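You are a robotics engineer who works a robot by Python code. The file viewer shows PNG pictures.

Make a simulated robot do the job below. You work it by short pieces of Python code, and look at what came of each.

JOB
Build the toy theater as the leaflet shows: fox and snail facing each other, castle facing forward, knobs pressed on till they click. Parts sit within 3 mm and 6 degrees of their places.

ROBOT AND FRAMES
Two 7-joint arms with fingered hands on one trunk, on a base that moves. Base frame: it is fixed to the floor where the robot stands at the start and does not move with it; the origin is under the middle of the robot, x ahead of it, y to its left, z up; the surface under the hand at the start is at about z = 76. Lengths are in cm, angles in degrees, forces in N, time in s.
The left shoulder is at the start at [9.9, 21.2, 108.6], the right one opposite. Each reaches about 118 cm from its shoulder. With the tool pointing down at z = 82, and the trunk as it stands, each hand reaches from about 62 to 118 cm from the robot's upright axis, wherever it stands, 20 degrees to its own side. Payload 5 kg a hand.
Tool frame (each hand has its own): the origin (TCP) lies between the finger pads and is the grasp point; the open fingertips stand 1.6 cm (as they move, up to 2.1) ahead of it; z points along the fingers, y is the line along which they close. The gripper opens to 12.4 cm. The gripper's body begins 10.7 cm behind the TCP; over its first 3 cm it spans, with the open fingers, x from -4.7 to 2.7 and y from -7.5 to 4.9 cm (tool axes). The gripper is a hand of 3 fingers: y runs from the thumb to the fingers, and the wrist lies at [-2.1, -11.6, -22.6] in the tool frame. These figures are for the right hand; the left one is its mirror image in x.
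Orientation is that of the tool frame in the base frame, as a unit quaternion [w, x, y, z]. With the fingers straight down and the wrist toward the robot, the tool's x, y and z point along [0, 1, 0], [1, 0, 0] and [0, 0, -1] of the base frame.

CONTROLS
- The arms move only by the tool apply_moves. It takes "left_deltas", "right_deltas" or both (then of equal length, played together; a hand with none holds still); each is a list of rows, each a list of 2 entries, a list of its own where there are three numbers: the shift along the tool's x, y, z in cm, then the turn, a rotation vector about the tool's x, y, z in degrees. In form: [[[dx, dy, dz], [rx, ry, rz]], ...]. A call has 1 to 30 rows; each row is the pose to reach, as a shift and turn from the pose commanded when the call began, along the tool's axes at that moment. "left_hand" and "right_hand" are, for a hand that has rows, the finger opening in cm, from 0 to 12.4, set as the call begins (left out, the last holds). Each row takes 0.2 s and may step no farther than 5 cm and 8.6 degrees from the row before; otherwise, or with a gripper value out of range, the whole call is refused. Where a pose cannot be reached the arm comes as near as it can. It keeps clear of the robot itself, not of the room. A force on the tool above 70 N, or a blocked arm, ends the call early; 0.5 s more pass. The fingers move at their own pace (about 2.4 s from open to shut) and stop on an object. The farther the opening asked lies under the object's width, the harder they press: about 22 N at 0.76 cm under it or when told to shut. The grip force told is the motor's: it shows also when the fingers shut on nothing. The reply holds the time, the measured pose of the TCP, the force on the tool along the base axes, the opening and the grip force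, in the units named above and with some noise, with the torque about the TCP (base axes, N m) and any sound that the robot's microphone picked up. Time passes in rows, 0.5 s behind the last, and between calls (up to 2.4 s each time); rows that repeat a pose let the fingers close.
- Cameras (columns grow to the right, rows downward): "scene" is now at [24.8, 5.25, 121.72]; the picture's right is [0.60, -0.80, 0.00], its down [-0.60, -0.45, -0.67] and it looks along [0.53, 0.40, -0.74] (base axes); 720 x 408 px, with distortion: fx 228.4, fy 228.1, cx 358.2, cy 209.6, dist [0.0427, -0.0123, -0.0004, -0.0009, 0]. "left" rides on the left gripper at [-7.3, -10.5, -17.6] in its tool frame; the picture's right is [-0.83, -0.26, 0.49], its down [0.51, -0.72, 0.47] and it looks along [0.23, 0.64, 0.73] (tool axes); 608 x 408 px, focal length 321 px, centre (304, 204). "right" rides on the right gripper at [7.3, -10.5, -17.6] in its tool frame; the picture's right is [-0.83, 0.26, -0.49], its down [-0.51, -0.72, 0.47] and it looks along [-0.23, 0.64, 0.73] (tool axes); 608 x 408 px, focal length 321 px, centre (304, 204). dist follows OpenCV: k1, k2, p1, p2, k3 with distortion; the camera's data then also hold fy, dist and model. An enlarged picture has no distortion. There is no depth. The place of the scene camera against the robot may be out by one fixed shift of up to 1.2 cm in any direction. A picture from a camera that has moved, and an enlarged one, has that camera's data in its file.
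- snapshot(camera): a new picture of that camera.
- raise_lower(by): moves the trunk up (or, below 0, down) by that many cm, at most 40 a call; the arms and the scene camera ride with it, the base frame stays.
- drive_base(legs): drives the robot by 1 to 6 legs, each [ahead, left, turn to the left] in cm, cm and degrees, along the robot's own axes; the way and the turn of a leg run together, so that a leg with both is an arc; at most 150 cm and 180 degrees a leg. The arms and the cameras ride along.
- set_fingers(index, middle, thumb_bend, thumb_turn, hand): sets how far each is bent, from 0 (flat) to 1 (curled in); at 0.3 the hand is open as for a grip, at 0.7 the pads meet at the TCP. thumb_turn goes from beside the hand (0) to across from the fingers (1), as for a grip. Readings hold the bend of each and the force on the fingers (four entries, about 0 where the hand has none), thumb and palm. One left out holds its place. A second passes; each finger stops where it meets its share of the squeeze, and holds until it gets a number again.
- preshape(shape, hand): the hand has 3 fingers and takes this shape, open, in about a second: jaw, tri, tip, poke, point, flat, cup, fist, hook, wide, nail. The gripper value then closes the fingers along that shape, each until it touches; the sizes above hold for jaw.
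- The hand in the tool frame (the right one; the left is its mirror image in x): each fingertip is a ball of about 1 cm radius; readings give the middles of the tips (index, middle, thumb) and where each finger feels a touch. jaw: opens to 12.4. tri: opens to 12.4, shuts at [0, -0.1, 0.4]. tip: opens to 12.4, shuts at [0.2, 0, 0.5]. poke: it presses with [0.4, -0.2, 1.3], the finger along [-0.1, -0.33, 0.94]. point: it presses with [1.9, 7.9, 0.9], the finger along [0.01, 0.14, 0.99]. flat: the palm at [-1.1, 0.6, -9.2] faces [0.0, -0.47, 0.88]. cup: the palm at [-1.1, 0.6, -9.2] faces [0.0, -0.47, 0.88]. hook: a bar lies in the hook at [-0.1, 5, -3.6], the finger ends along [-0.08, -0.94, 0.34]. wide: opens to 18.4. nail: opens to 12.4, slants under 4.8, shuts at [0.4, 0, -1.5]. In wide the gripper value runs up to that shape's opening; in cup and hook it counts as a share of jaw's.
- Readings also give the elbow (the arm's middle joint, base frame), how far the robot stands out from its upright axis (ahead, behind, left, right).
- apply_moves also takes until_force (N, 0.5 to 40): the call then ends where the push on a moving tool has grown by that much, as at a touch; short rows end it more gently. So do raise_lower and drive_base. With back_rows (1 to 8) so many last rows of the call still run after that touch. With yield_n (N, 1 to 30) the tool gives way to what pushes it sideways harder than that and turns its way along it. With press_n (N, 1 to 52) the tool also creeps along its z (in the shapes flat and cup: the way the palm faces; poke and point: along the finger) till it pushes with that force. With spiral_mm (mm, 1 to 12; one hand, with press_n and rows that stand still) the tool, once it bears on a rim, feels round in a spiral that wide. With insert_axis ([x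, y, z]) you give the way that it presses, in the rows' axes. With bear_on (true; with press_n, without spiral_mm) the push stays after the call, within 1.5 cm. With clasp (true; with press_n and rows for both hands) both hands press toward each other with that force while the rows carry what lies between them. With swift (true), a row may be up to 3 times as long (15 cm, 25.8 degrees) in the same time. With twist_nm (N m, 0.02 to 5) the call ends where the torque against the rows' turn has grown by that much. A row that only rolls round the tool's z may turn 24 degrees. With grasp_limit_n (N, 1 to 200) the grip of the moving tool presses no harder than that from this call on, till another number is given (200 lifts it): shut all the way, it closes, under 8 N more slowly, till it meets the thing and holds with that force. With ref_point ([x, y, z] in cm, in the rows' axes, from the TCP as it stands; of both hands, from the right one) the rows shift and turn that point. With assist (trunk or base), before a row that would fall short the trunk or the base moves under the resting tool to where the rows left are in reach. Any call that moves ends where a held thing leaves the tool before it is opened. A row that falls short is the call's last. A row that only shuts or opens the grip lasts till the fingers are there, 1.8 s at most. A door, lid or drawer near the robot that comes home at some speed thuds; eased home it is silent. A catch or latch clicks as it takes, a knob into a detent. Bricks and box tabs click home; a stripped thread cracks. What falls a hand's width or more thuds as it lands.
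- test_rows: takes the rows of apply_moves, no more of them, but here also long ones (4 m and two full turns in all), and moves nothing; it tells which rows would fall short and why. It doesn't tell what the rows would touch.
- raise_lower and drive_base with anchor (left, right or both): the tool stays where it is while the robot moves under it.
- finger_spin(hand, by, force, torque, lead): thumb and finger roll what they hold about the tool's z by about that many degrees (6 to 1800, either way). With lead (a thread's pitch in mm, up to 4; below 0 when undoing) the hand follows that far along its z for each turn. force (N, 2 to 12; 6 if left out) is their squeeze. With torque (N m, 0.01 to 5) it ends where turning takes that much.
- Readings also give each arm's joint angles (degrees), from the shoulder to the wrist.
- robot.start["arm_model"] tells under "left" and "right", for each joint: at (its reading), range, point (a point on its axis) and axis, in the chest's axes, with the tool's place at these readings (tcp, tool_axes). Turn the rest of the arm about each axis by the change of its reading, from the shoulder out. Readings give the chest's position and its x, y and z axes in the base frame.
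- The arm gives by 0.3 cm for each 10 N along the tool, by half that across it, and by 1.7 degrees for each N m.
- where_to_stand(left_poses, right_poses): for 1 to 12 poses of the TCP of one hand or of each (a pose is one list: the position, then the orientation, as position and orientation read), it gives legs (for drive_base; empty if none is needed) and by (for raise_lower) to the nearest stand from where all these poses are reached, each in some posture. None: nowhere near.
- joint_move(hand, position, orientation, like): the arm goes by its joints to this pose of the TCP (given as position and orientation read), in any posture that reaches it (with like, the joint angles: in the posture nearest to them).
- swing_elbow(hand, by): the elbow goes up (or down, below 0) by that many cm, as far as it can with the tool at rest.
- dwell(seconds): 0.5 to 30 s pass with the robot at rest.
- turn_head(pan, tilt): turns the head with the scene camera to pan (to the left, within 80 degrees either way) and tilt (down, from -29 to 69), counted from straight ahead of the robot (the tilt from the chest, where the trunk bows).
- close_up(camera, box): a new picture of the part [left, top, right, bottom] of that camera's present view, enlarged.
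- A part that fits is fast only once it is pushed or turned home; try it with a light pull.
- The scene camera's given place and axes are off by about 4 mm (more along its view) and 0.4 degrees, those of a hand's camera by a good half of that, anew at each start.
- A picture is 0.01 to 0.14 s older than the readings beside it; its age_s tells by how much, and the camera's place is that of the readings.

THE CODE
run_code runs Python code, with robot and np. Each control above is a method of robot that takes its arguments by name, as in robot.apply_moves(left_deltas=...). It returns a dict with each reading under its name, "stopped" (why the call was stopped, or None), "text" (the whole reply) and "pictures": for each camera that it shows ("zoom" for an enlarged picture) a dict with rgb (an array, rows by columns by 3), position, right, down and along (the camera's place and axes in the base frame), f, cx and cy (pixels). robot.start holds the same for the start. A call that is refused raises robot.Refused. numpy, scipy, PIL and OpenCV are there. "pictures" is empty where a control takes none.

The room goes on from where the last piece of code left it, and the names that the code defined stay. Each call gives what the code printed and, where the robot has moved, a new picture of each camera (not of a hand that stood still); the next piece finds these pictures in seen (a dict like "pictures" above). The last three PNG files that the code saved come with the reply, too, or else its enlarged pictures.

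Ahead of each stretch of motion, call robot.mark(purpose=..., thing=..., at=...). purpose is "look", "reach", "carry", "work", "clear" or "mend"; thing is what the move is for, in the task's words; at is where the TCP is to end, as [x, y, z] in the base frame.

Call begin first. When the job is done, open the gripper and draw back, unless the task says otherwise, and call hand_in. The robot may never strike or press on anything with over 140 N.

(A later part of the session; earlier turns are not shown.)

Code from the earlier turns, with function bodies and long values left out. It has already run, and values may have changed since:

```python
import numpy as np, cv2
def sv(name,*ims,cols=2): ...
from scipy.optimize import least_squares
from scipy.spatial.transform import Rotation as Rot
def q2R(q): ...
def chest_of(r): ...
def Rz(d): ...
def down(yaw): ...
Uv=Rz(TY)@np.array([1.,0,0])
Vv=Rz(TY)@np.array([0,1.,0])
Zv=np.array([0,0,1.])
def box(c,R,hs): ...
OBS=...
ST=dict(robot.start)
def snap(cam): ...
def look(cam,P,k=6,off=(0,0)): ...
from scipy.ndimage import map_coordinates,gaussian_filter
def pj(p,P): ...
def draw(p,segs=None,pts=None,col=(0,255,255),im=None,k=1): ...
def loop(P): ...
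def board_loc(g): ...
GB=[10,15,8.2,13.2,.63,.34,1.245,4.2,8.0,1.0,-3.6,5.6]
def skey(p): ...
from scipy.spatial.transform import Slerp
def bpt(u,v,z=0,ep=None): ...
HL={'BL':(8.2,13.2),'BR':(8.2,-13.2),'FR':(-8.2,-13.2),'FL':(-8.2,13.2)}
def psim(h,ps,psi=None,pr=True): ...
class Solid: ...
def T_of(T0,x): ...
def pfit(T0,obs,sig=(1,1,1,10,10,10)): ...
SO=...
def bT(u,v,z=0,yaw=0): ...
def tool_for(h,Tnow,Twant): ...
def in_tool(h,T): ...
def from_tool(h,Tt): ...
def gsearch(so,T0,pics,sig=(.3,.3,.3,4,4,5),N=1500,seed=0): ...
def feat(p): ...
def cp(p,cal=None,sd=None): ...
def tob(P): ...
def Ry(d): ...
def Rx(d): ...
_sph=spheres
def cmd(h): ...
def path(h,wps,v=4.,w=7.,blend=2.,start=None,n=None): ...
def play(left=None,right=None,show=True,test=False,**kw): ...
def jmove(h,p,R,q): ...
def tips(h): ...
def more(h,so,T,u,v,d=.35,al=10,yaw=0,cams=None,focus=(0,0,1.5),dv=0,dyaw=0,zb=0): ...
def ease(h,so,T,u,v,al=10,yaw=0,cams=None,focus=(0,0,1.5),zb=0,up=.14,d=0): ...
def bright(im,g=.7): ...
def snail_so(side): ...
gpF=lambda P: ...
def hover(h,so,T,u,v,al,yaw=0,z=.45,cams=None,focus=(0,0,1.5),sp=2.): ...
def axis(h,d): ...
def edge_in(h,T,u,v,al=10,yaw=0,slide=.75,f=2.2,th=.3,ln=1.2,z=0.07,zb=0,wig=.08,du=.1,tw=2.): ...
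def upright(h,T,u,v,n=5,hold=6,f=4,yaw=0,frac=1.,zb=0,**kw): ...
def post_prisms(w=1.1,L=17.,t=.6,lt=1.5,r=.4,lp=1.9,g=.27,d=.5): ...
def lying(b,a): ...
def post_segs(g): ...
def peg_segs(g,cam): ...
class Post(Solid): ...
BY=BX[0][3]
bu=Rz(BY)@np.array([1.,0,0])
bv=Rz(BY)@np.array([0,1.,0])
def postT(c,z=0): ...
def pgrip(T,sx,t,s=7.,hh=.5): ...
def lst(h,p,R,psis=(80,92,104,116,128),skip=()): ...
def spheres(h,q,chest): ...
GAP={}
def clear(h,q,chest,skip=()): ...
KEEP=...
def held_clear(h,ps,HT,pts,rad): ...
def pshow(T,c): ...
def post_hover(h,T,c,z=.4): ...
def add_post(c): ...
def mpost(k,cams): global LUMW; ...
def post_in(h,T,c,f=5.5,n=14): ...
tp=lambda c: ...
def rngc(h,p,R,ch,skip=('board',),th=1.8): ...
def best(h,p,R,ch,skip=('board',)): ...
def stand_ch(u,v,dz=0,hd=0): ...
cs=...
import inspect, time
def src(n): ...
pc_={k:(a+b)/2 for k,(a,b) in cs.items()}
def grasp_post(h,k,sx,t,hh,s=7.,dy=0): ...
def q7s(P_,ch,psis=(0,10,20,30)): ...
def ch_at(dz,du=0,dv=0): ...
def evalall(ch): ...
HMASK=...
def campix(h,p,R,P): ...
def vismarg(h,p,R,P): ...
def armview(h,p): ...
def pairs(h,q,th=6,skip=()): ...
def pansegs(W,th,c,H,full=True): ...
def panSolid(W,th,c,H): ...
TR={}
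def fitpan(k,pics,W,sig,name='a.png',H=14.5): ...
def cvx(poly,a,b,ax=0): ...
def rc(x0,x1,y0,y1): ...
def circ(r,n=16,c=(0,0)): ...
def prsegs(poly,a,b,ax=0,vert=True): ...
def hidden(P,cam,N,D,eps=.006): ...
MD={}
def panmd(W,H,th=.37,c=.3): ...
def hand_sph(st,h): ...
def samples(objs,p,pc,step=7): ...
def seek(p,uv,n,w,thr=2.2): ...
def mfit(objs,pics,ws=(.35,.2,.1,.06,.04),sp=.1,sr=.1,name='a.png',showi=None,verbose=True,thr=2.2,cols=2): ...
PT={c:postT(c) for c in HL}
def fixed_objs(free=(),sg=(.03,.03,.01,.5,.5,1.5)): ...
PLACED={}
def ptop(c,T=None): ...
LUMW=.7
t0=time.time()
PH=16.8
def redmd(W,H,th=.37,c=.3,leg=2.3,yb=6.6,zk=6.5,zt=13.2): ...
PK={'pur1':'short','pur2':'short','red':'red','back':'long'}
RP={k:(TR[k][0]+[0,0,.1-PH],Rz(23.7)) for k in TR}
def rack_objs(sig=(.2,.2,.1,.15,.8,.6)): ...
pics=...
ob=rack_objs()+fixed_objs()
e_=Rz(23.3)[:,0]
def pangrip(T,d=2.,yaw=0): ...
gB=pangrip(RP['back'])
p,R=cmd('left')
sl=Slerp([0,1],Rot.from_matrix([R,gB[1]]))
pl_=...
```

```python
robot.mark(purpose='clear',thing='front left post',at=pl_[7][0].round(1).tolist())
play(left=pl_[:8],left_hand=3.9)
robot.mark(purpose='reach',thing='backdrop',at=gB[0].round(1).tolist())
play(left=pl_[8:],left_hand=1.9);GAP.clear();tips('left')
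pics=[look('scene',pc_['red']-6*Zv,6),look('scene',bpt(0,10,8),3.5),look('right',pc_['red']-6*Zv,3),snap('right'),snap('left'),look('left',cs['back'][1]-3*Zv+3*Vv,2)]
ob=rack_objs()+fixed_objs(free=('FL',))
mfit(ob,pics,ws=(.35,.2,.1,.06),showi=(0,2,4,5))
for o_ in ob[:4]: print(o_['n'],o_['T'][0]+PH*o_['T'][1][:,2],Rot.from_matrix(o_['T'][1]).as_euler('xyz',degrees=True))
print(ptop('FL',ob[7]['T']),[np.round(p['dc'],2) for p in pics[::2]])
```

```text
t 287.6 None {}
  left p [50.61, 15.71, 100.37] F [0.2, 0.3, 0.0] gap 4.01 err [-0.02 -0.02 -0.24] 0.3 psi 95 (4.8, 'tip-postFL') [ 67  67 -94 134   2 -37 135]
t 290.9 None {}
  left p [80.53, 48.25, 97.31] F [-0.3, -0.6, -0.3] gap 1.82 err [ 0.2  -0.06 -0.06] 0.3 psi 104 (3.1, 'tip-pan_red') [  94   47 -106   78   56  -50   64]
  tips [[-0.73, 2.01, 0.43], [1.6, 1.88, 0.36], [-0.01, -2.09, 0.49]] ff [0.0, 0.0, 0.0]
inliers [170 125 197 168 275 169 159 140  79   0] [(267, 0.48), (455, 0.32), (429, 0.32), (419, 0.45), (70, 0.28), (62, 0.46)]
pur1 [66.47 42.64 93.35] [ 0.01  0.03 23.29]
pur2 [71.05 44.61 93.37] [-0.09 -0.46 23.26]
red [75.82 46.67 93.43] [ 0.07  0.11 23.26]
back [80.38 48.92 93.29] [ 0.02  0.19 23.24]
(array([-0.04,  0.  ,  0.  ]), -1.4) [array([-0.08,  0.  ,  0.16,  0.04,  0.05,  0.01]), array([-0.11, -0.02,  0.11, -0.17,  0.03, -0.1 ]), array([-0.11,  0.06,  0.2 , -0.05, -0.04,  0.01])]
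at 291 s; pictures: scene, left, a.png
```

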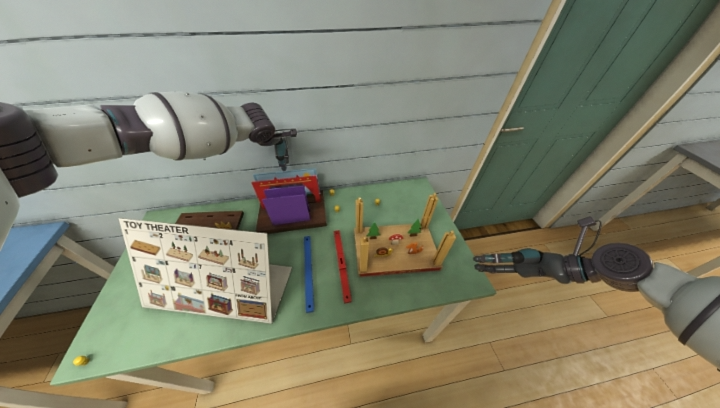

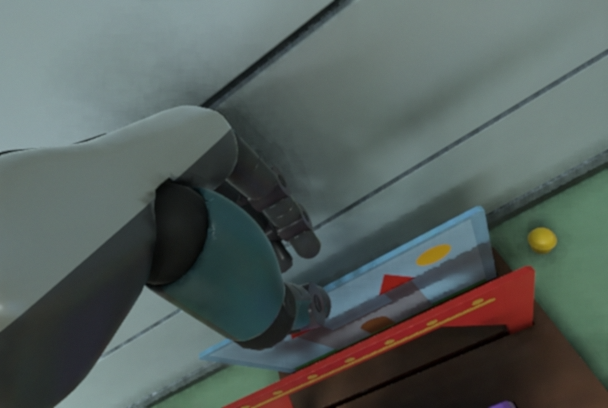

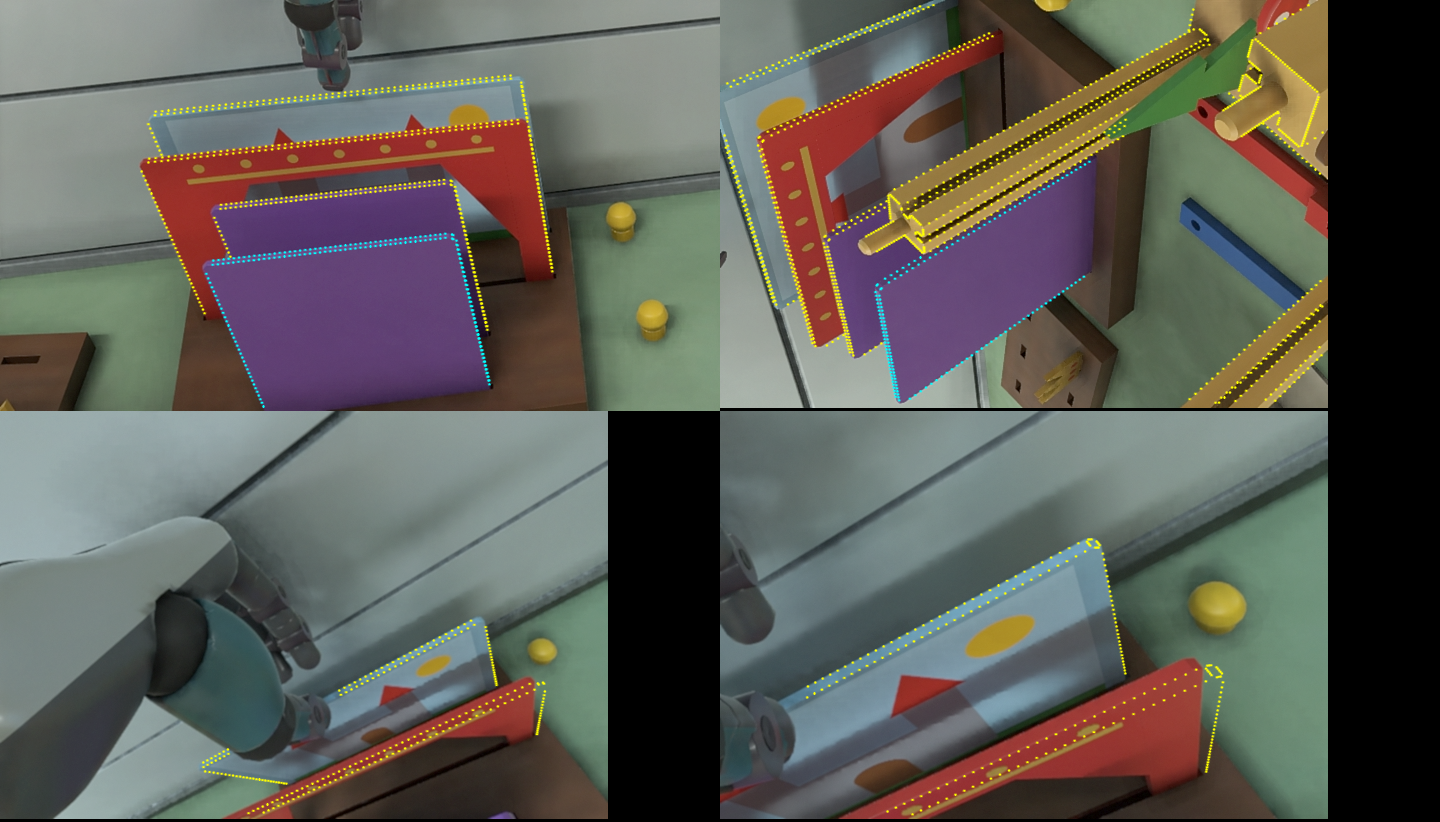

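```python
RP['red']=(RP['red'][0]+.35*e_+.4*Rz(23.3)[:,1],RP['red'][1]);RP['back']=(RP['back'][0]+.3*e_+.3*Rz(23.3)[:,1],RP['back'][1])
for p in pics: p.pop('dc',None)
ob=rack_objs(sig=(.3,.3,.1,.15,1.2,.6))+fixed_objs()
mfit(ob,[pics[4],pics[5]],ws=(.35,.3,.2,.1,.06),sp=.02,sr=.02)
for o_ in ob[2:4]: print(o_['n'],o_['T'][0]+PH*o_['T'][1][:,2],Rot.from_matrix(o_['T'][1]).as_euler('xyz',degrees=True))
mfit(ob,pics,ws=(.3,.2,.1,.06),showi=(0,2,4,5),sp=.2,sr=.2)
for o_ in ob[:4]: print(o_['n'],o_['T'][0]+PH*o_['T'][1][:,2],Rot.from_matrix(o_['T'][1]).as_euler('xyz',degrees=True))
print([np.round(p['dc'],2) for p in pics[::2]])
```

```text
inliers [ 0  0 47 73  0  0  0  0  0  0] [(69, 0.34), (68, 0.34)]
red [76.06 46.86 93.38] [-0.03  1.22 23.36]
back [80.37 48.7  93.42] [ 0.01  0.09 23.26]
inliers [170 131 205 210 277 169 159 134  78   0] [(273, 0.39), (451, 0.3), (430, 0.31), (420, 0.4), (69, 0.36), (77, 0.47)]
pur1 [66.49 42.65 93.34] [-0.01  0.13 23.27]
pur2 [71.05 44.62 93.38] [-0.13 -0.73 23.25]
red [75.96 46.73 93.35] [-0.03  1.26 23.19]
back [80.22 48.54 93.38] [-0.08 -0.17 23.16]
[array([-0.12, -0.04,  0.16,  0.03,  0.07,  0.03]), array([-0.12, -0.03,  0.14, -0.19,  0.03, -0.09]), array([ 0.21,  0.13, -0.01,  0.01,  0.  ,  0.05])]
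at 291 s; pictures: a.png
```

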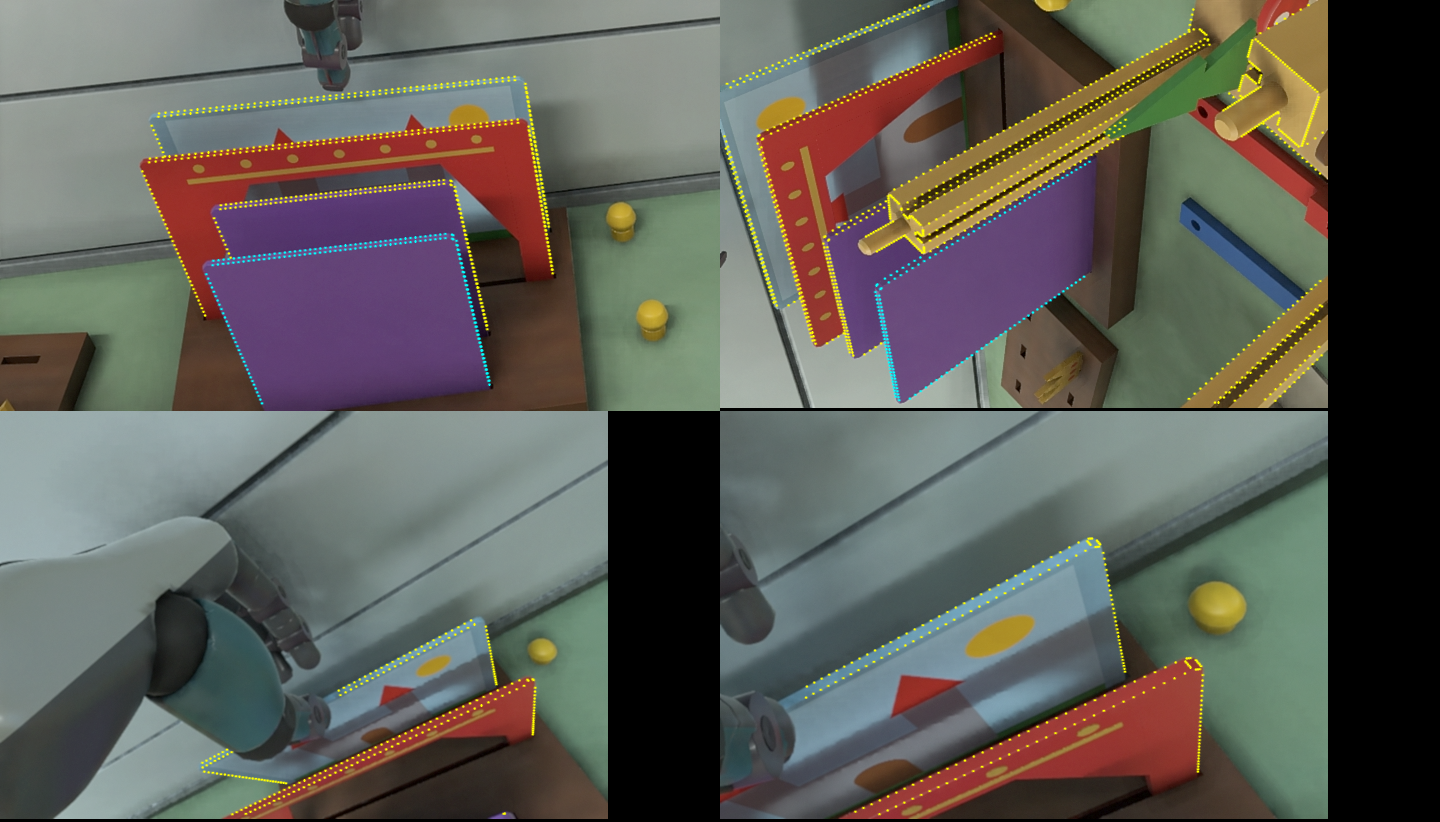

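```python
for o_ in ob[:4]: RP[o_['n']]=o_['T']
RP['back']=(RP['back'][0]+[.12,.13,0],RP['back'][1])
def grasp_pan(k,d=2.):
    h='left';g=pangrip(RP[k],d);g=(g[0]+.05*g[1][:,1],g[1])
    r=play(left=path(h,[(g[0]+3*Zv,g[1],2.),g],v=1.,blend=1),until_force=3)
    if r['stopped']: return False
    r=play(left=[cmd(h)]*3,left_hand=0,show=False)
    if ST[h+'_grasp_force']<12: r=play(left=[cmd(h)]*3,show=False)
    tips(h);print(' F',ST[h+'_contact_force'],'gap',ST[h+'_finger_gap'],'gf',ST[h+'_grasp_force'],r.get('left_touch'))
    return min(ST[h+'_finger forces'][i] for i in (0,1,4))>1.5
print(grasp_pan('back'))
HT=in_tool('left',RP['back']);print(HT[0])
def panT(k,z=0,s=0,n=0,tilt=0,yaw=0):
    (u,v),yw={'back':((8.2,0),0),'red':((-8.2,0),0),'L':((0,13.2),-90),'R':((0,-13.2),-90)}[k];R=Rz(BY+yw)
    return bpt(u,v,z)+R@[n,s,0],R@Rz(yaw)@Rx(tilt)
def panpts(W): return [(0,y,z) for y in np.linspace(-W/2,W/2,9) for z in (0,6,12)]
p,R=cmd('left');OBS.pop('pan_back');pl=tool_for('left',RP['back'],panT('back',20.));ey=RP['back'][1][:,1]
w=[(p+3*Zv,R,1.),(p+7*Zv,R,2.5),(p+22*Zv-12*ey,R),(pl[0]+1.5*Zv+4*bu+4*bv,pl[1]),pl+(2.,)]
ps=path('left',w,v=3.5);o_=psim('left',ps);print(len(ps),held_clear('left',ps[7:],HT,panpts(25),.2),play(left=ps,test=True))
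```

```text
t 293.8 None {}
  left p [80.46, 48.36, 91.47] F [-0.5, -0.2, 0.4] gap 1.82 err [-0.05 -0.05  0.09] 0.4 psi 105 (-0.9, 'fing-pan_back') [  89   45 -106   74   53  -46   67]
  tips [[-0.78, 0.73, 0.55], [1.48, 0.82, 0.47], [0.01, -1.08, 0.38]] ff [15.2, 4.9, 19.8]
 F [0.3, -0.5, -0.1] gap 0.0 gf 22.3 [[-0.7, 0.07, 0.49], [1.49, 0.03, 0.36], [-0.01, -0.26, 0.33]]
True
[ 0.24  0.05 14.84]
unreach 0 min (2.2, 'fing-pan_red') psi [105, 105, 105, 105, 105, 105, 105, 105, 105] end q [ 109.   19. -105.   99.   61.  -80.   97.] marg 35
25 (1.0, 'postBL', 17) every row is in reach
left fingertips at the last pose, as now bent (base frame): [[73.2, 1.3, 113.3], [72.6, 3.5, 113.4], [71.2, 1.5, 113.5]]
at 295 s; pictures: scene, left
```

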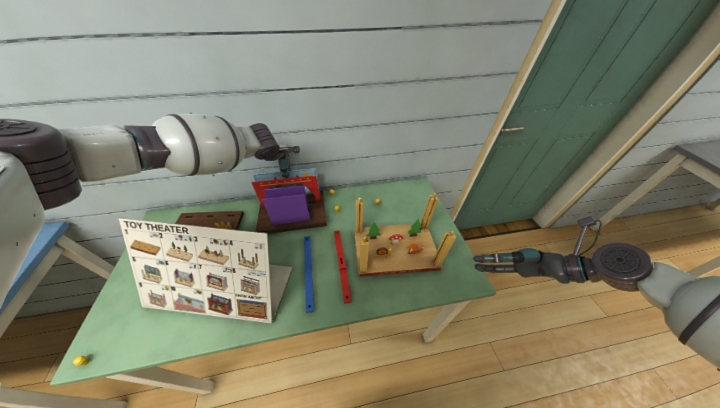

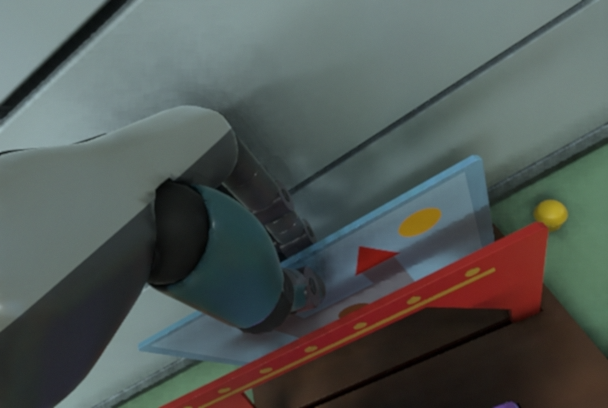

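```python
robot.mark(purpose='carry',thing='backdrop',at=(pl[0]-20*Zv).round(1).tolist())
ps=path('left',[(p+3*Zv,R,1.),(p+7*Zv,R,2.5),(p+21*Zv-7*ey,R)],v=3.2)
r=play(left=ps);tips('left')
T=from_tool('left',HT);c=T[0]+6*Zv
pics=[look('scene',c,5),look('right',c,2.2),snap('left'),snap('right')]
sv('a.png',*[draw(p_,MD['long']['segs']@T[1].T+T[0]) for p_ in pics])
```

```text
t 298.2 None {}
  left p [83.29, 41.94, 112.63] F [-0.2, -0.5, -0.8] gap 0.0 err [ 0.05 -0.01  0.21] 0.2 psi 99 (5.5, 'fing-wall') [ 104   44 -103   81   63  -62   62]
  tips [[-0.78, 0.73, 0.55], [1.52, 0.88, 0.4], [0.01, -1.08, 0.38]] ff [14.4, 6.2, 20.5]
at 298 s; pictures: scene, left, a.png
```

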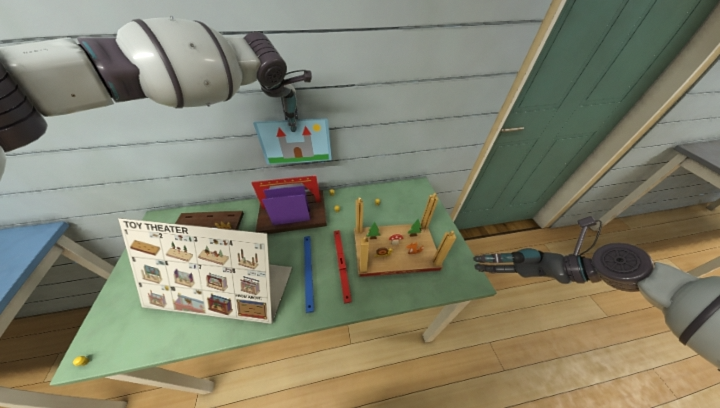

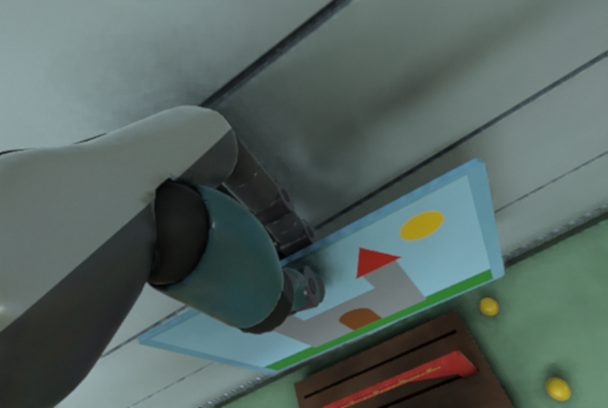

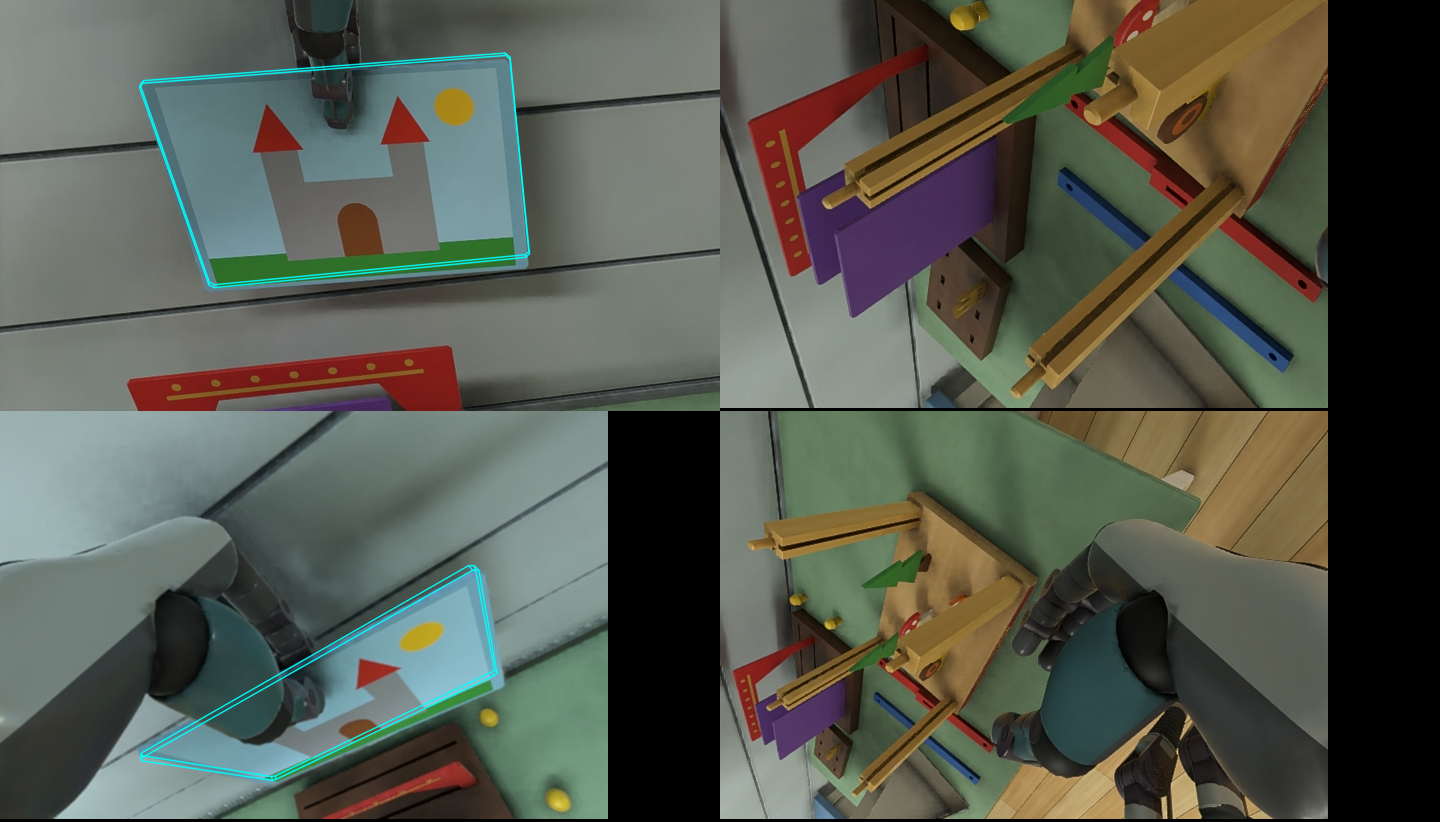

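```python
W2=24.95/2-.1
cl=[(0,W2,PH-.1),(0,-W2,PH-.1),(0,-W2,.1),(0,W2,.1)]
T=pfit(T,[(pics[2],P,*uv) for P,uv in zip(cl,[(139,342),(482,161),(503,273),(273,370)])]+[(pics[0],P,*uv) for P,uv in zip(cl,[(140,84),(510,58),(527,266),(212,289)])],sig=(1,.3,.3,1,5,5))
pics=[look('scene',c,6),snap('left'),look('left',T[0]+T[1]@[0,-9,7],2.5),look('left',T[0]+T[1]@[0,9,7],2.5)]
for H_ in (16.4,16.6,16.8,17.0):
    ob=[dict(n='p',md=panmd(24.95,H_),T=(T[0]+(PH-H_)*T[1][:,2],T[1]),sig=(.4,.2,.2,.7,1.5,1.5))];mfit(ob,pics,ws=(.3,.2,.1,.06),sp=.06,sr=.06,name=None)
    H2=in_tool('left',ob[0]['T']);print(H_,H2[0],Rot.from_matrix(HT[1].T@H2[1]).as_rotvec(degrees=True))
```

```text
pfit res [1.6 1.4 0.3 1.6 2.6 1.5 3.4 1.8]
inliers [237] [(111, 0.42), (63, 0.47), (49, 0.26), (44, 0.2)]
16.4 [ 0.33 -0.87 14.33] [ 0.48  2.76 -1.7 ]
inliers [214] [(106, 0.24), (63, 0.65), (49, 0.14), (43, 0.44)]
16.6 [ 0.32 -0.9  14.48] [ 0.43  2.59 -1.73]
inliers [228] [(112, 0.19), (63, 0.74), (49, 0.13), (37, 0.22)]
16.8 [ 0.31 -0.83 14.66] [ 0.37  2.3  -1.78]
inliers [201] [(112, 0.35), (62, 0.78), (49, 0.12), (36, 0.14)]
17.0 [ 0.3  -0.74 14.86] [ 0.3   2.   -1.82]
at 298 s; pictures: 1268_zoom.png, 1271_zoom.png, 1273_zoom.png
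```

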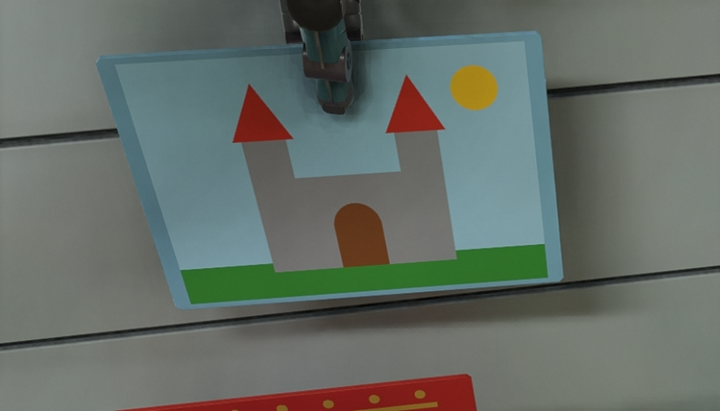

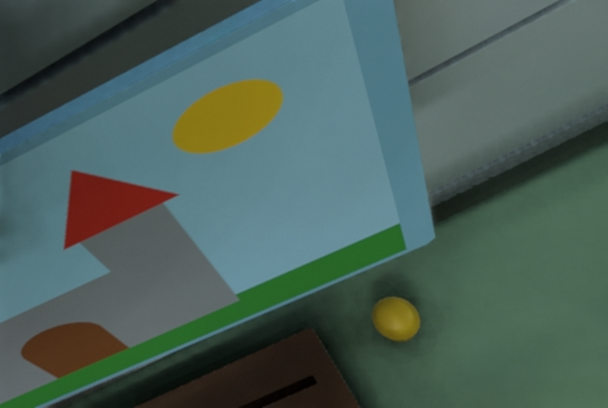

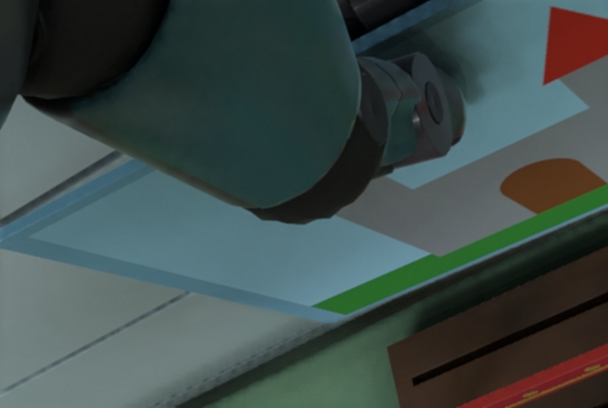

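```python
PH=16.6;MD['long']=panmd(24.95,PH)
ob=[dict(n='p',md=MD['long'],T=(T[0]+.2*T[1][:,2],T[1]),sig=(.4,.2,.2,.7,1.5,1.5))];mfit(ob,pics,ws=(.3,.2,.1,.06),sp=.06,sr=.06,name=None)
T=ob[0]['T'];HT=in_tool('left',T);pl=tool_for('left',T,panT('back',19.8))
ps=path('left',[(pl[0]+2*Zv+5*bu+7*bv,pl[1]),pl+(1.8,)],v=3.2,blend=2.5);o_=psim('left',ps);print(held_clear('left',ps,HT,panpts(25),.2))
play(left=ps+[ps[-1]]);tips('left')
PCS={'back':('BL','BR'),'red':('FL','FR'),'L':('BL','FL'),'R':('BR','FR')}
def panpics(k,T,ks=(6,5)):
    cs_=[bpt(*HL[c],16.9)-1.2*np.sign(HL[c][1 if k in('back','red') else 0])*(bv if k in('back','red') else bu)+.4*Zv for c in PCS[k]]
    return [look('left',c,ks[0]) for c in cs_]+[look('right',c,ks[1]) for c in cs_]+[look('scene',(cs_[0]+cs_[1])/2+2*Zv,6),snap('left'),snap('right'),look('scene',bpt(0,0,12),3.5)]
def panmeas(k,md,HT,free=(),sig=(.25,.15,.15,.5,1,1),ws=(.3,.2,.12,.07,.04),showi=(0,1,2,3),ks=(6,5),T=None):
    T=T or from_tool('left',HT);pics=panpics(k,T,ks);ob=[dict(n='p',md=md,T=T,sig=sig)]+fixed_objs(free=free,sg=(.03,.03,.01,1,1,1.5))
    mfit(ob,pics,ws=ws,showi=showi);T=ob[0]['T'];panrep(k,md,T,{o['n']:o['T'] for o in ob[1:5]});return T,pics,ob
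def panrep(k,md,T,PTs):
    W=panT(k);f=lambda P:(P-W[0])@W[1]
    print('panel centre n,s,z',f(T[0]),'tilt,pitch,yaw',Rot.from_matrix(W[1].T@T[1]).as_rotvec(degrees=True))
    for s,c in zip((1,-1),PCS[k]):
        top=f(PTs[c][0]+16.9*PTs[c][1][:,2]);a=f(T[0]+T[1]@[0,s*md['W']/2,0]);d=T[1][:,2]@W[1];e=a+d*max(0,16.9-a[2])
        print('  ',c,'corner n %.3f s %.2f z-top %.2f | edge-post n %.3f engaged %.2f | post top dn %.2f ds %.2f'%(a[0],a[1],a[2]-16.9,e[0]-top[0],s*(e[1]-top[1])+1.2,top[0],top[1]-s*abs(f(bpt(*HL[c]))[1])))
T,pics,ob=panmeas('back',MD['long'],HT,ks=(4,3))
```

```text
inliers [215] [(109, 0.26), (63, 0.64), (49, 0.13), (43, 0.46)]
unreach 0 min (6.0, 'fing-wall') psi [99, 99, 99, 99, 99, 99] end q [103.  19. -99. 100.  54. -85.  97.] marg 30
(0.8, 'postBR', 17)
t 302.2 None {}
  left p [72.63, 1.86, 113.08] F [0.5, -0.1, -0.9] gap 0.0 err [-0.11 -0.05 -0.17] 0.4 psi 100 (17.9, 'tip-postBR') [ 104   19 -101  100   55  -84   98]
  tips [[-0.53, 0.8, 0.52], [1.46, 0.89, 0.39], [-0.23, -1.03, 0.32]] ff [17.3, 4.4, 21.5]
inliers [ 87 526 581 164 125 108   0] [(138, 0.34), (187, 0.55), (242, 0.36), (199, 0.68), (265, 0.35), (157, 0.65), (334, 0.39), (363, 0.3)]
panel centre n,s,z [-0.17 -0.13 19.58] tilt,pitch,yaw [-0.85  1.03  1.6 ]
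   BL corner n -0.517 s 12.34 z-top 2.50 | edge-post n -0.550 engaged 0.30 | post top dn 0.03 ds 0.04
   BR corner n 0.185 s -12.60 z-top 2.86 | edge-post n 0.169 engaged 0.60 | post top dn 0.02 ds 0.00
at 302 s; pictures: scene, left, a.png
```

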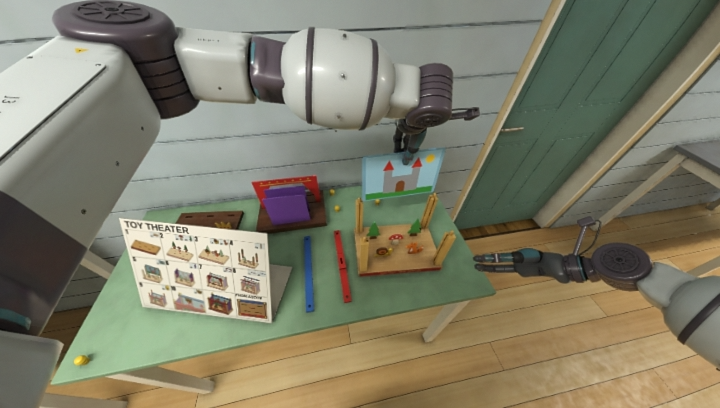

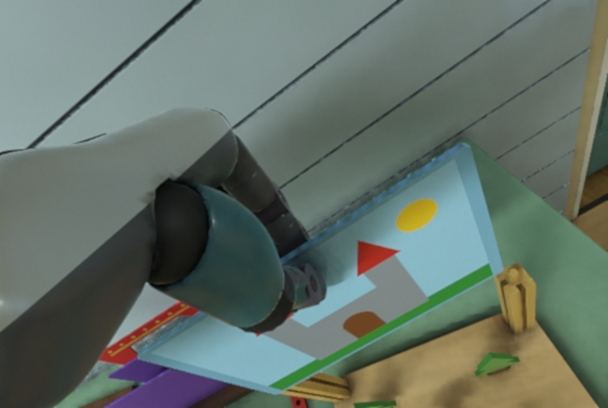

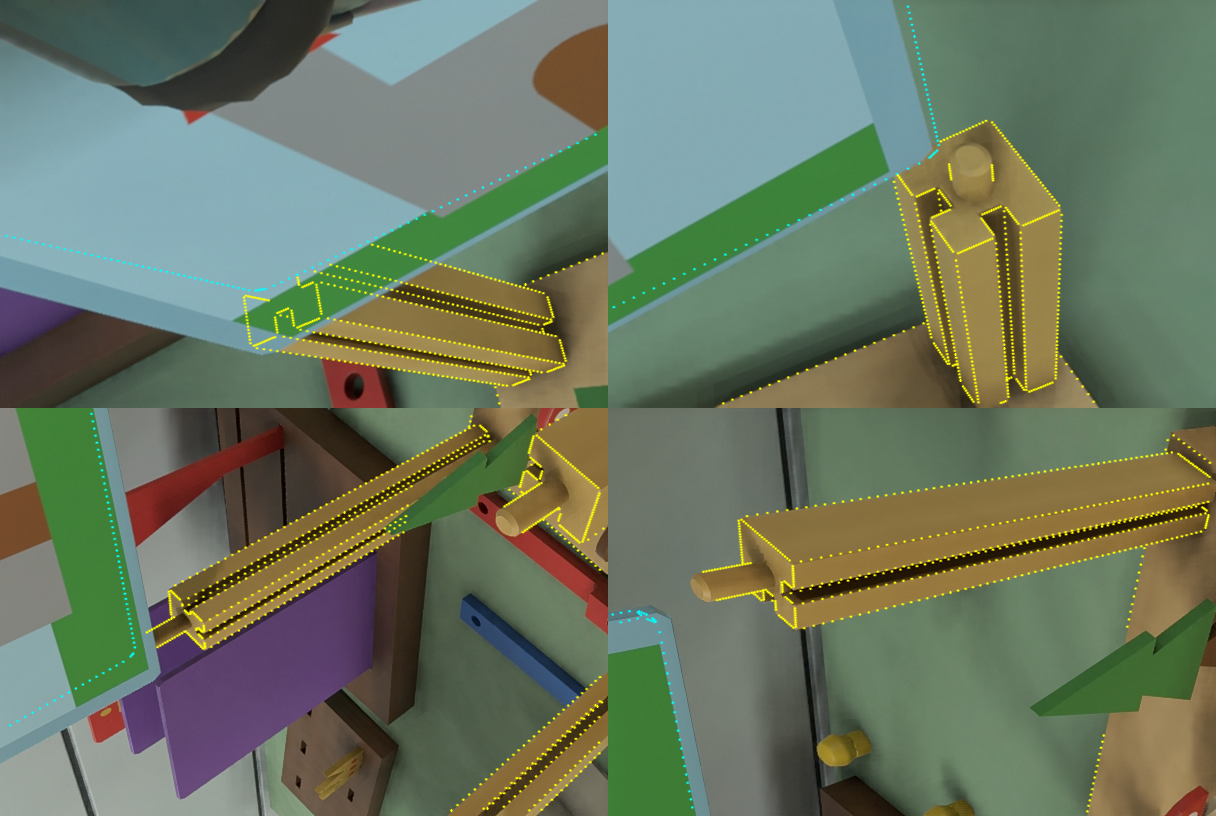

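```python
def pansearch(md,T,pics,sig=(.1,.15,.15,1,2.5,4),seeds=(0,1,2)):
    H=md['H'];so=Solid([([(y,z+2.4) for y,z in pansegs(md['W'],.37,.3,H)],-.18,.18)]);Tg=(T[0]+(H-2.4)*T[1][:,2],T[1]);best=None
    for p in pics: p['mask']=False
    for sd in seeds:
        T1=gsearch(so,Tg,pics,sig,N=1200,seed=sd);ob=[dict(n='p',md=md,T=(T1[0]-(H-2.4)*T1[1][:,2],T1[1]),sig=(.3,.15,.15,.5,1,1))]+fixed_objs()
        n=mfit(ob,[dict(p) for p in pics],ws=(.3,.15,.08),name=None,verbose=False)[0]
        if best is None or n>best[0]: best=(n,ob[0]['T'])
        print(n,Rot.from_matrix(T[1].T@ob[0]['T'][1]).as_rotvec(degrees=True))
    return best[1]
T=pansearch(MD['long'],from_tool('left',HT),[pics[5],pics[4],pics[7],pics[6]])
T,pics,ob=panmeas('back',MD['long'],HT,ks=(4,3),T=T)
```

```text
173 [-0.55  2.93  5.16]
174 [-0.54  2.92  5.16]
173 [-0.54  2.93  5.17]
inliers [221 517 585 165 124 112   0] [(159, 0.35), (205, 0.44), (264, 0.34), (199, 0.62), (296, 0.41), (185, 0.56), (339, 0.41), (374, 0.31)]
panel centre n,s,z [-0.91 -0.   19.76] tilt,pitch,yaw [-0.53  3.62  4.9 ]
   BL corner n -1.976 s 12.42 z-top 2.78 | edge-post n -2.008 engaged 0.38 | post top dn 0.03 ds 0.04
   BR corner n 0.162 s -12.43 z-top 2.94 | edge-post n 0.145 engaged 0.44 | post top dn 0.02 ds 0.00
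at 302 s; pictures: a.png
```

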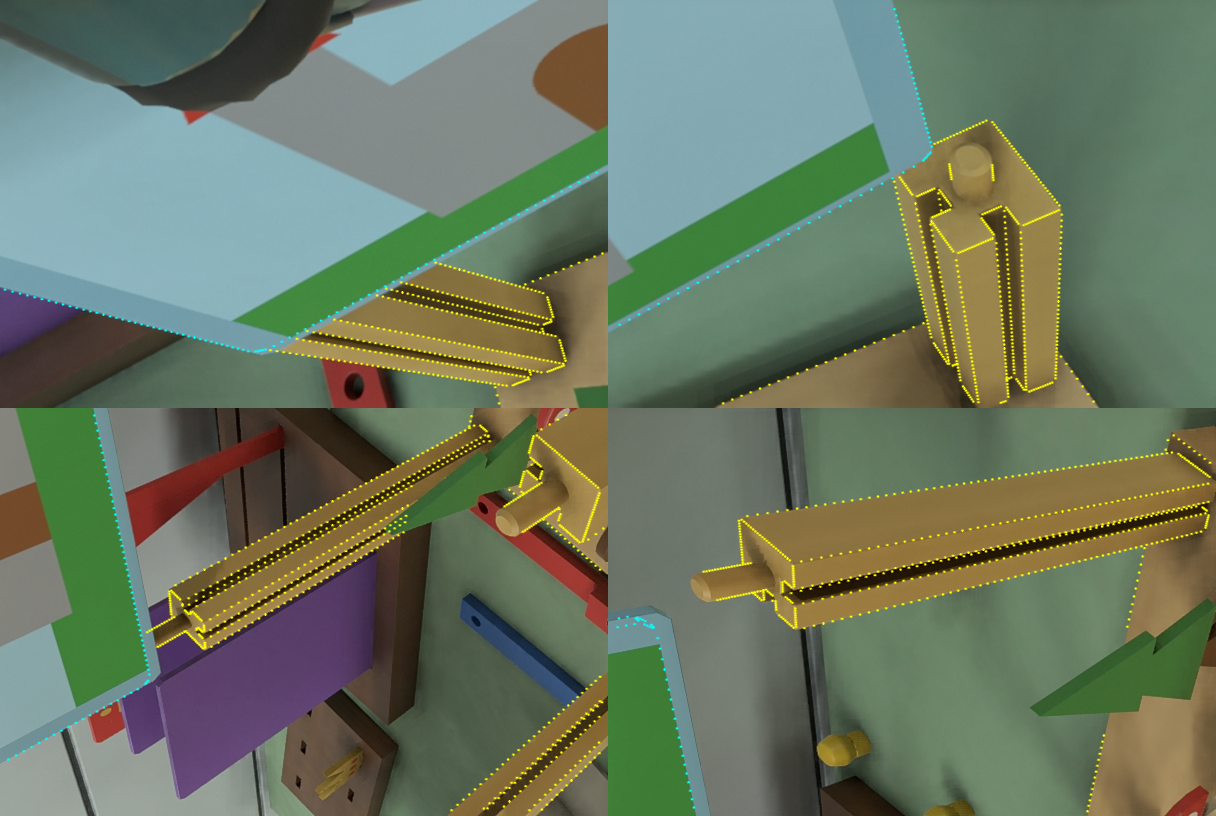

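```python
def dimfit(mk,d0,dsig,T,pics,others,ws=(.25,.15,.08,.05,.04)):
    # mk(d)->md ; alternate: pose by mfit, dims+pose by a small least squares with cameras fixed
    d=np.array(d0,float);d00=d.copy()
    for w in ws:
        md=mk(*d);ob=[dict(n='p',md=md,T=T)]+others;dat=[]
        for p in pics:
            pc=cp(p);oi,Pl,uv,n=samples(ob,p,pc,step=5);k=oi==0
            if not k.any(): continue
            z=np.median((Pl[k]@T[1].T+T[0]-pc['position'])@pc['along']);wp=max(w*p['f']/z,1.6)
            ok,t=seek(p,uv[k],n[k],wp,2.);Pl=Pl[k][ok]
            sg=md['segs'];a=sg[:,0];e=sg[:,1]-a;f=np.clip(((Pl[:,None]-a)*e).sum(2)/(e*e).sum(1),0,1);j=np.linalg.norm(a+f[...,None]*e-Pl[:,None],axis=2).argmin(1)
            dat.append((pc,j,f[np.arange(len(j)),j],(uv[k]+t[:,None]*n[k])[ok],n[k][ok],max(wp/4,.6)))
        def F(x):
            T1=T_of(T,x[:6]);sg=mk(*x[6:])['segs']@T1[1].T+T1[0];r=np.concatenate([((pj(pc,sg[j,0]+f[:,None]*(sg[j,1]-sg[j,0]))-m)*n).sum(1)/c for pc,j,f,m,n,c in dat])
            return np.r_[np.sign(r)*np.sqrt(np.log1p(r*r))*.6,x[:6]/[.3,.3,.3,1,1,1],(x[6:]-d00)/dsig]
        x=least_squares(F,np.r_[np.zeros(6),d],max_nfev=20).x;T=T_of(T,x[:6]);d=x[6:]
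    return T,d
def panmd(W,H,th=.37,c=.3,cb=.3,cz=.3):
    poly=[(-W/2,cz),(-W/2,H-c),(-W/2+c,H),(W/2-c,H),(W/2,H-c),(W/2,cz),(W/2-cb,0),(-W/2+cb,0)];return dict(segs=prsegs(poly,-th/2,th/2),occ=[cvx(poly,-th/2,th/2)],W=W,H=H)
T0=(T[0]-.25*Zv,T[1])
T2,dd=dimfit(lambda W,H,cb,cz:panmd(W,H,cb=cb,cz=cz),[24.95,16.85,.3,.3],[.2,.3,.1,.2],T0,pics,fixed_objs());print(dd)
md=panmd(dd[0],dd[1],cb=dd[2],cz=dd[3])
T,pics,ob=panmeas('back',md,HT,ks=(6,6),T=T2,ws=(.15,.1,.06,.04))
```

```text
[25.07 16.86  0.34  0.24]
inliers [229 472 440 119 107  65   0] [(127, 0.29), (76, 0.49), (153, 0.21), (135, 0.67), (295, 0.36), (178, 0.59), (343, 0.36), (374, 0.27)]
panel centre n,s,z [-0.85 -0.05 19.32] tilt,pitch,yaw [-0.5   3.84  5.35]
   BL corner n -2.018 s 12.43 z-top 2.35 | edge-post n -2.051 engaged 0.39 | post top dn 0.03 ds 0.04
   BR corner n 0.324 s -12.53 z-top 2.49 | edge-post n 0.308 engaged 0.54 | post top dn 0.02 ds 0.00
at 302 s; pictures: a.png
```

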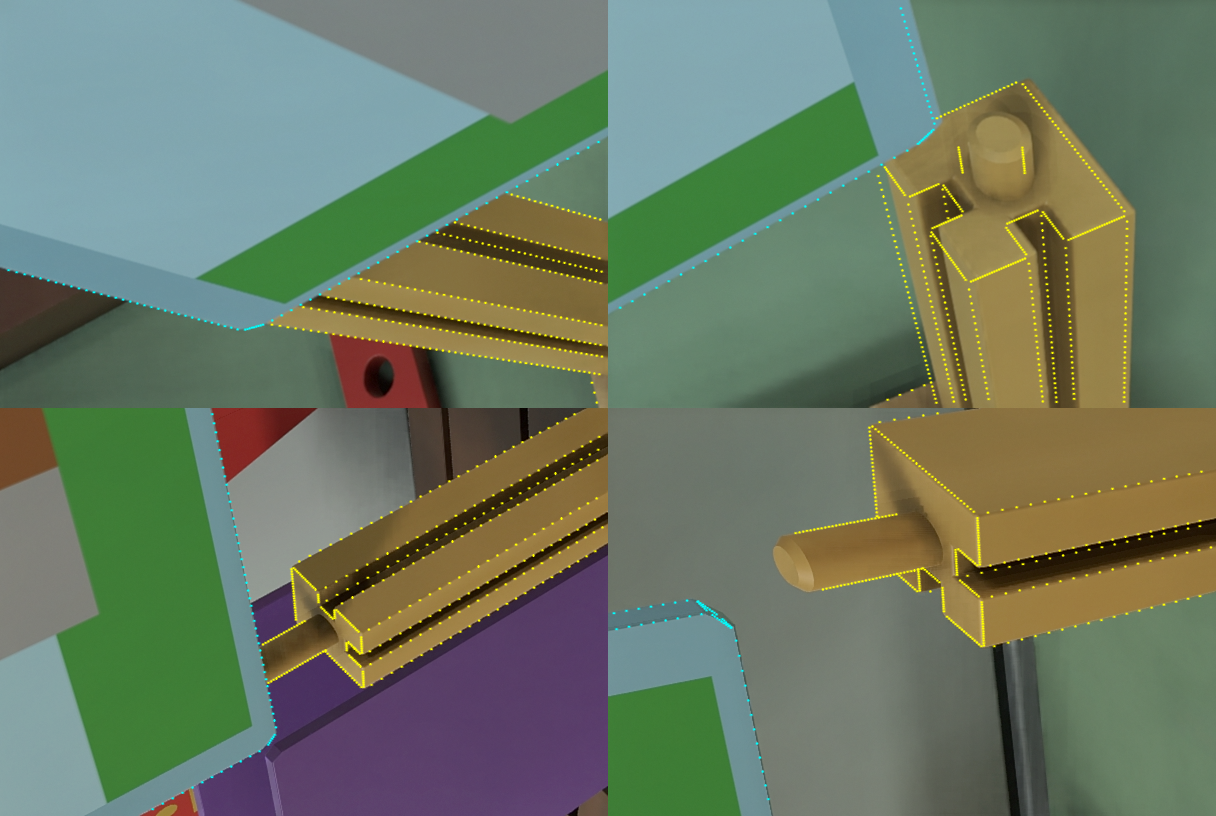

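```python
for it in range(2):
    ob=[dict(n='p',md=md,T=T,sig=(.25,.15,.15,.5,1,1))]+fixed_objs(free=('BL','BR'));mfit(ob,pics,ws=(.25,.15,.1,.06,.04),showi=(0,1,2,3),sp=.15,sr=.15);T=ob[0]['T']
    panrep('back',md,T,{o['n']:o['T'] for o in ob[1:5]})
    T,dd=dimfit(lambda W,H,cb,cz:panmd(W,H,cb=cb,cz=cz),dd,[.2,.3,.1,.2],T,pics,ob[1:],ws=(.1,.06,.04));print(dd);md=panmd(dd[0],dd[1],cb=dd[2],cz=dd[3])
print([np.round(p['dc'],2) for p in pics[0:5:2]])
```

```text
inliers [263 456 544 119 106  89   0] [(126, 0.23), (192, 0.49), (153, 0.22), (131, 0.62), (293, 0.34), (185, 0.47), (343, 0.33), (369, 0.25)]
panel centre n,s,z [-0.85 -0.03 19.31] tilt,pitch,yaw [-0.48  3.71  5.32]
   BL corner n -2.015 s 12.46 z-top 2.34 | edge-post n -2.026 engaged 0.44 | post top dn 0.01 ds 0.02
   BR corner n 0.313 s -12.51 z-top 2.48 | edge-post n 0.321 engaged 0.52 | post top dn -0.01 ds 0.01
[25.07 16.9   0.32  0.24]
inliers [266 457 545 119 106  86   0] [(127, 0.22), (192, 0.46), (154, 0.24), (132, 0.61), (293, 0.34), (185, 0.47), (343, 0.33), (369, 0.25)]
panel centre n,s,z [-0.85 -0.02 19.31] tilt,pitch,yaw [-0.48  3.65  5.31]
   BL corner n -2.011 s 12.46 z-top 2.34 | edge-post n -2.022 engaged 0.44 | post top dn 0.01 ds 0.02
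   BR corner n 0.316 s -12.51 z-top 2.48 | edge-post n 0.323 engaged 0.52 | post top dn -0.01 ds 0.01
[25.08 16.91  0.31  0.24]
[array([-0.15,  0.09,  0.11, -0.03,  0.03, -0.03]), array([-0.05,  0.07, -0.02, -0.02, -0.  ,  0.06]), array([-0.05, -0.01,  0.06,  0.04,  0.01, -0.02])]
at 302 s; pictures: a.png
```

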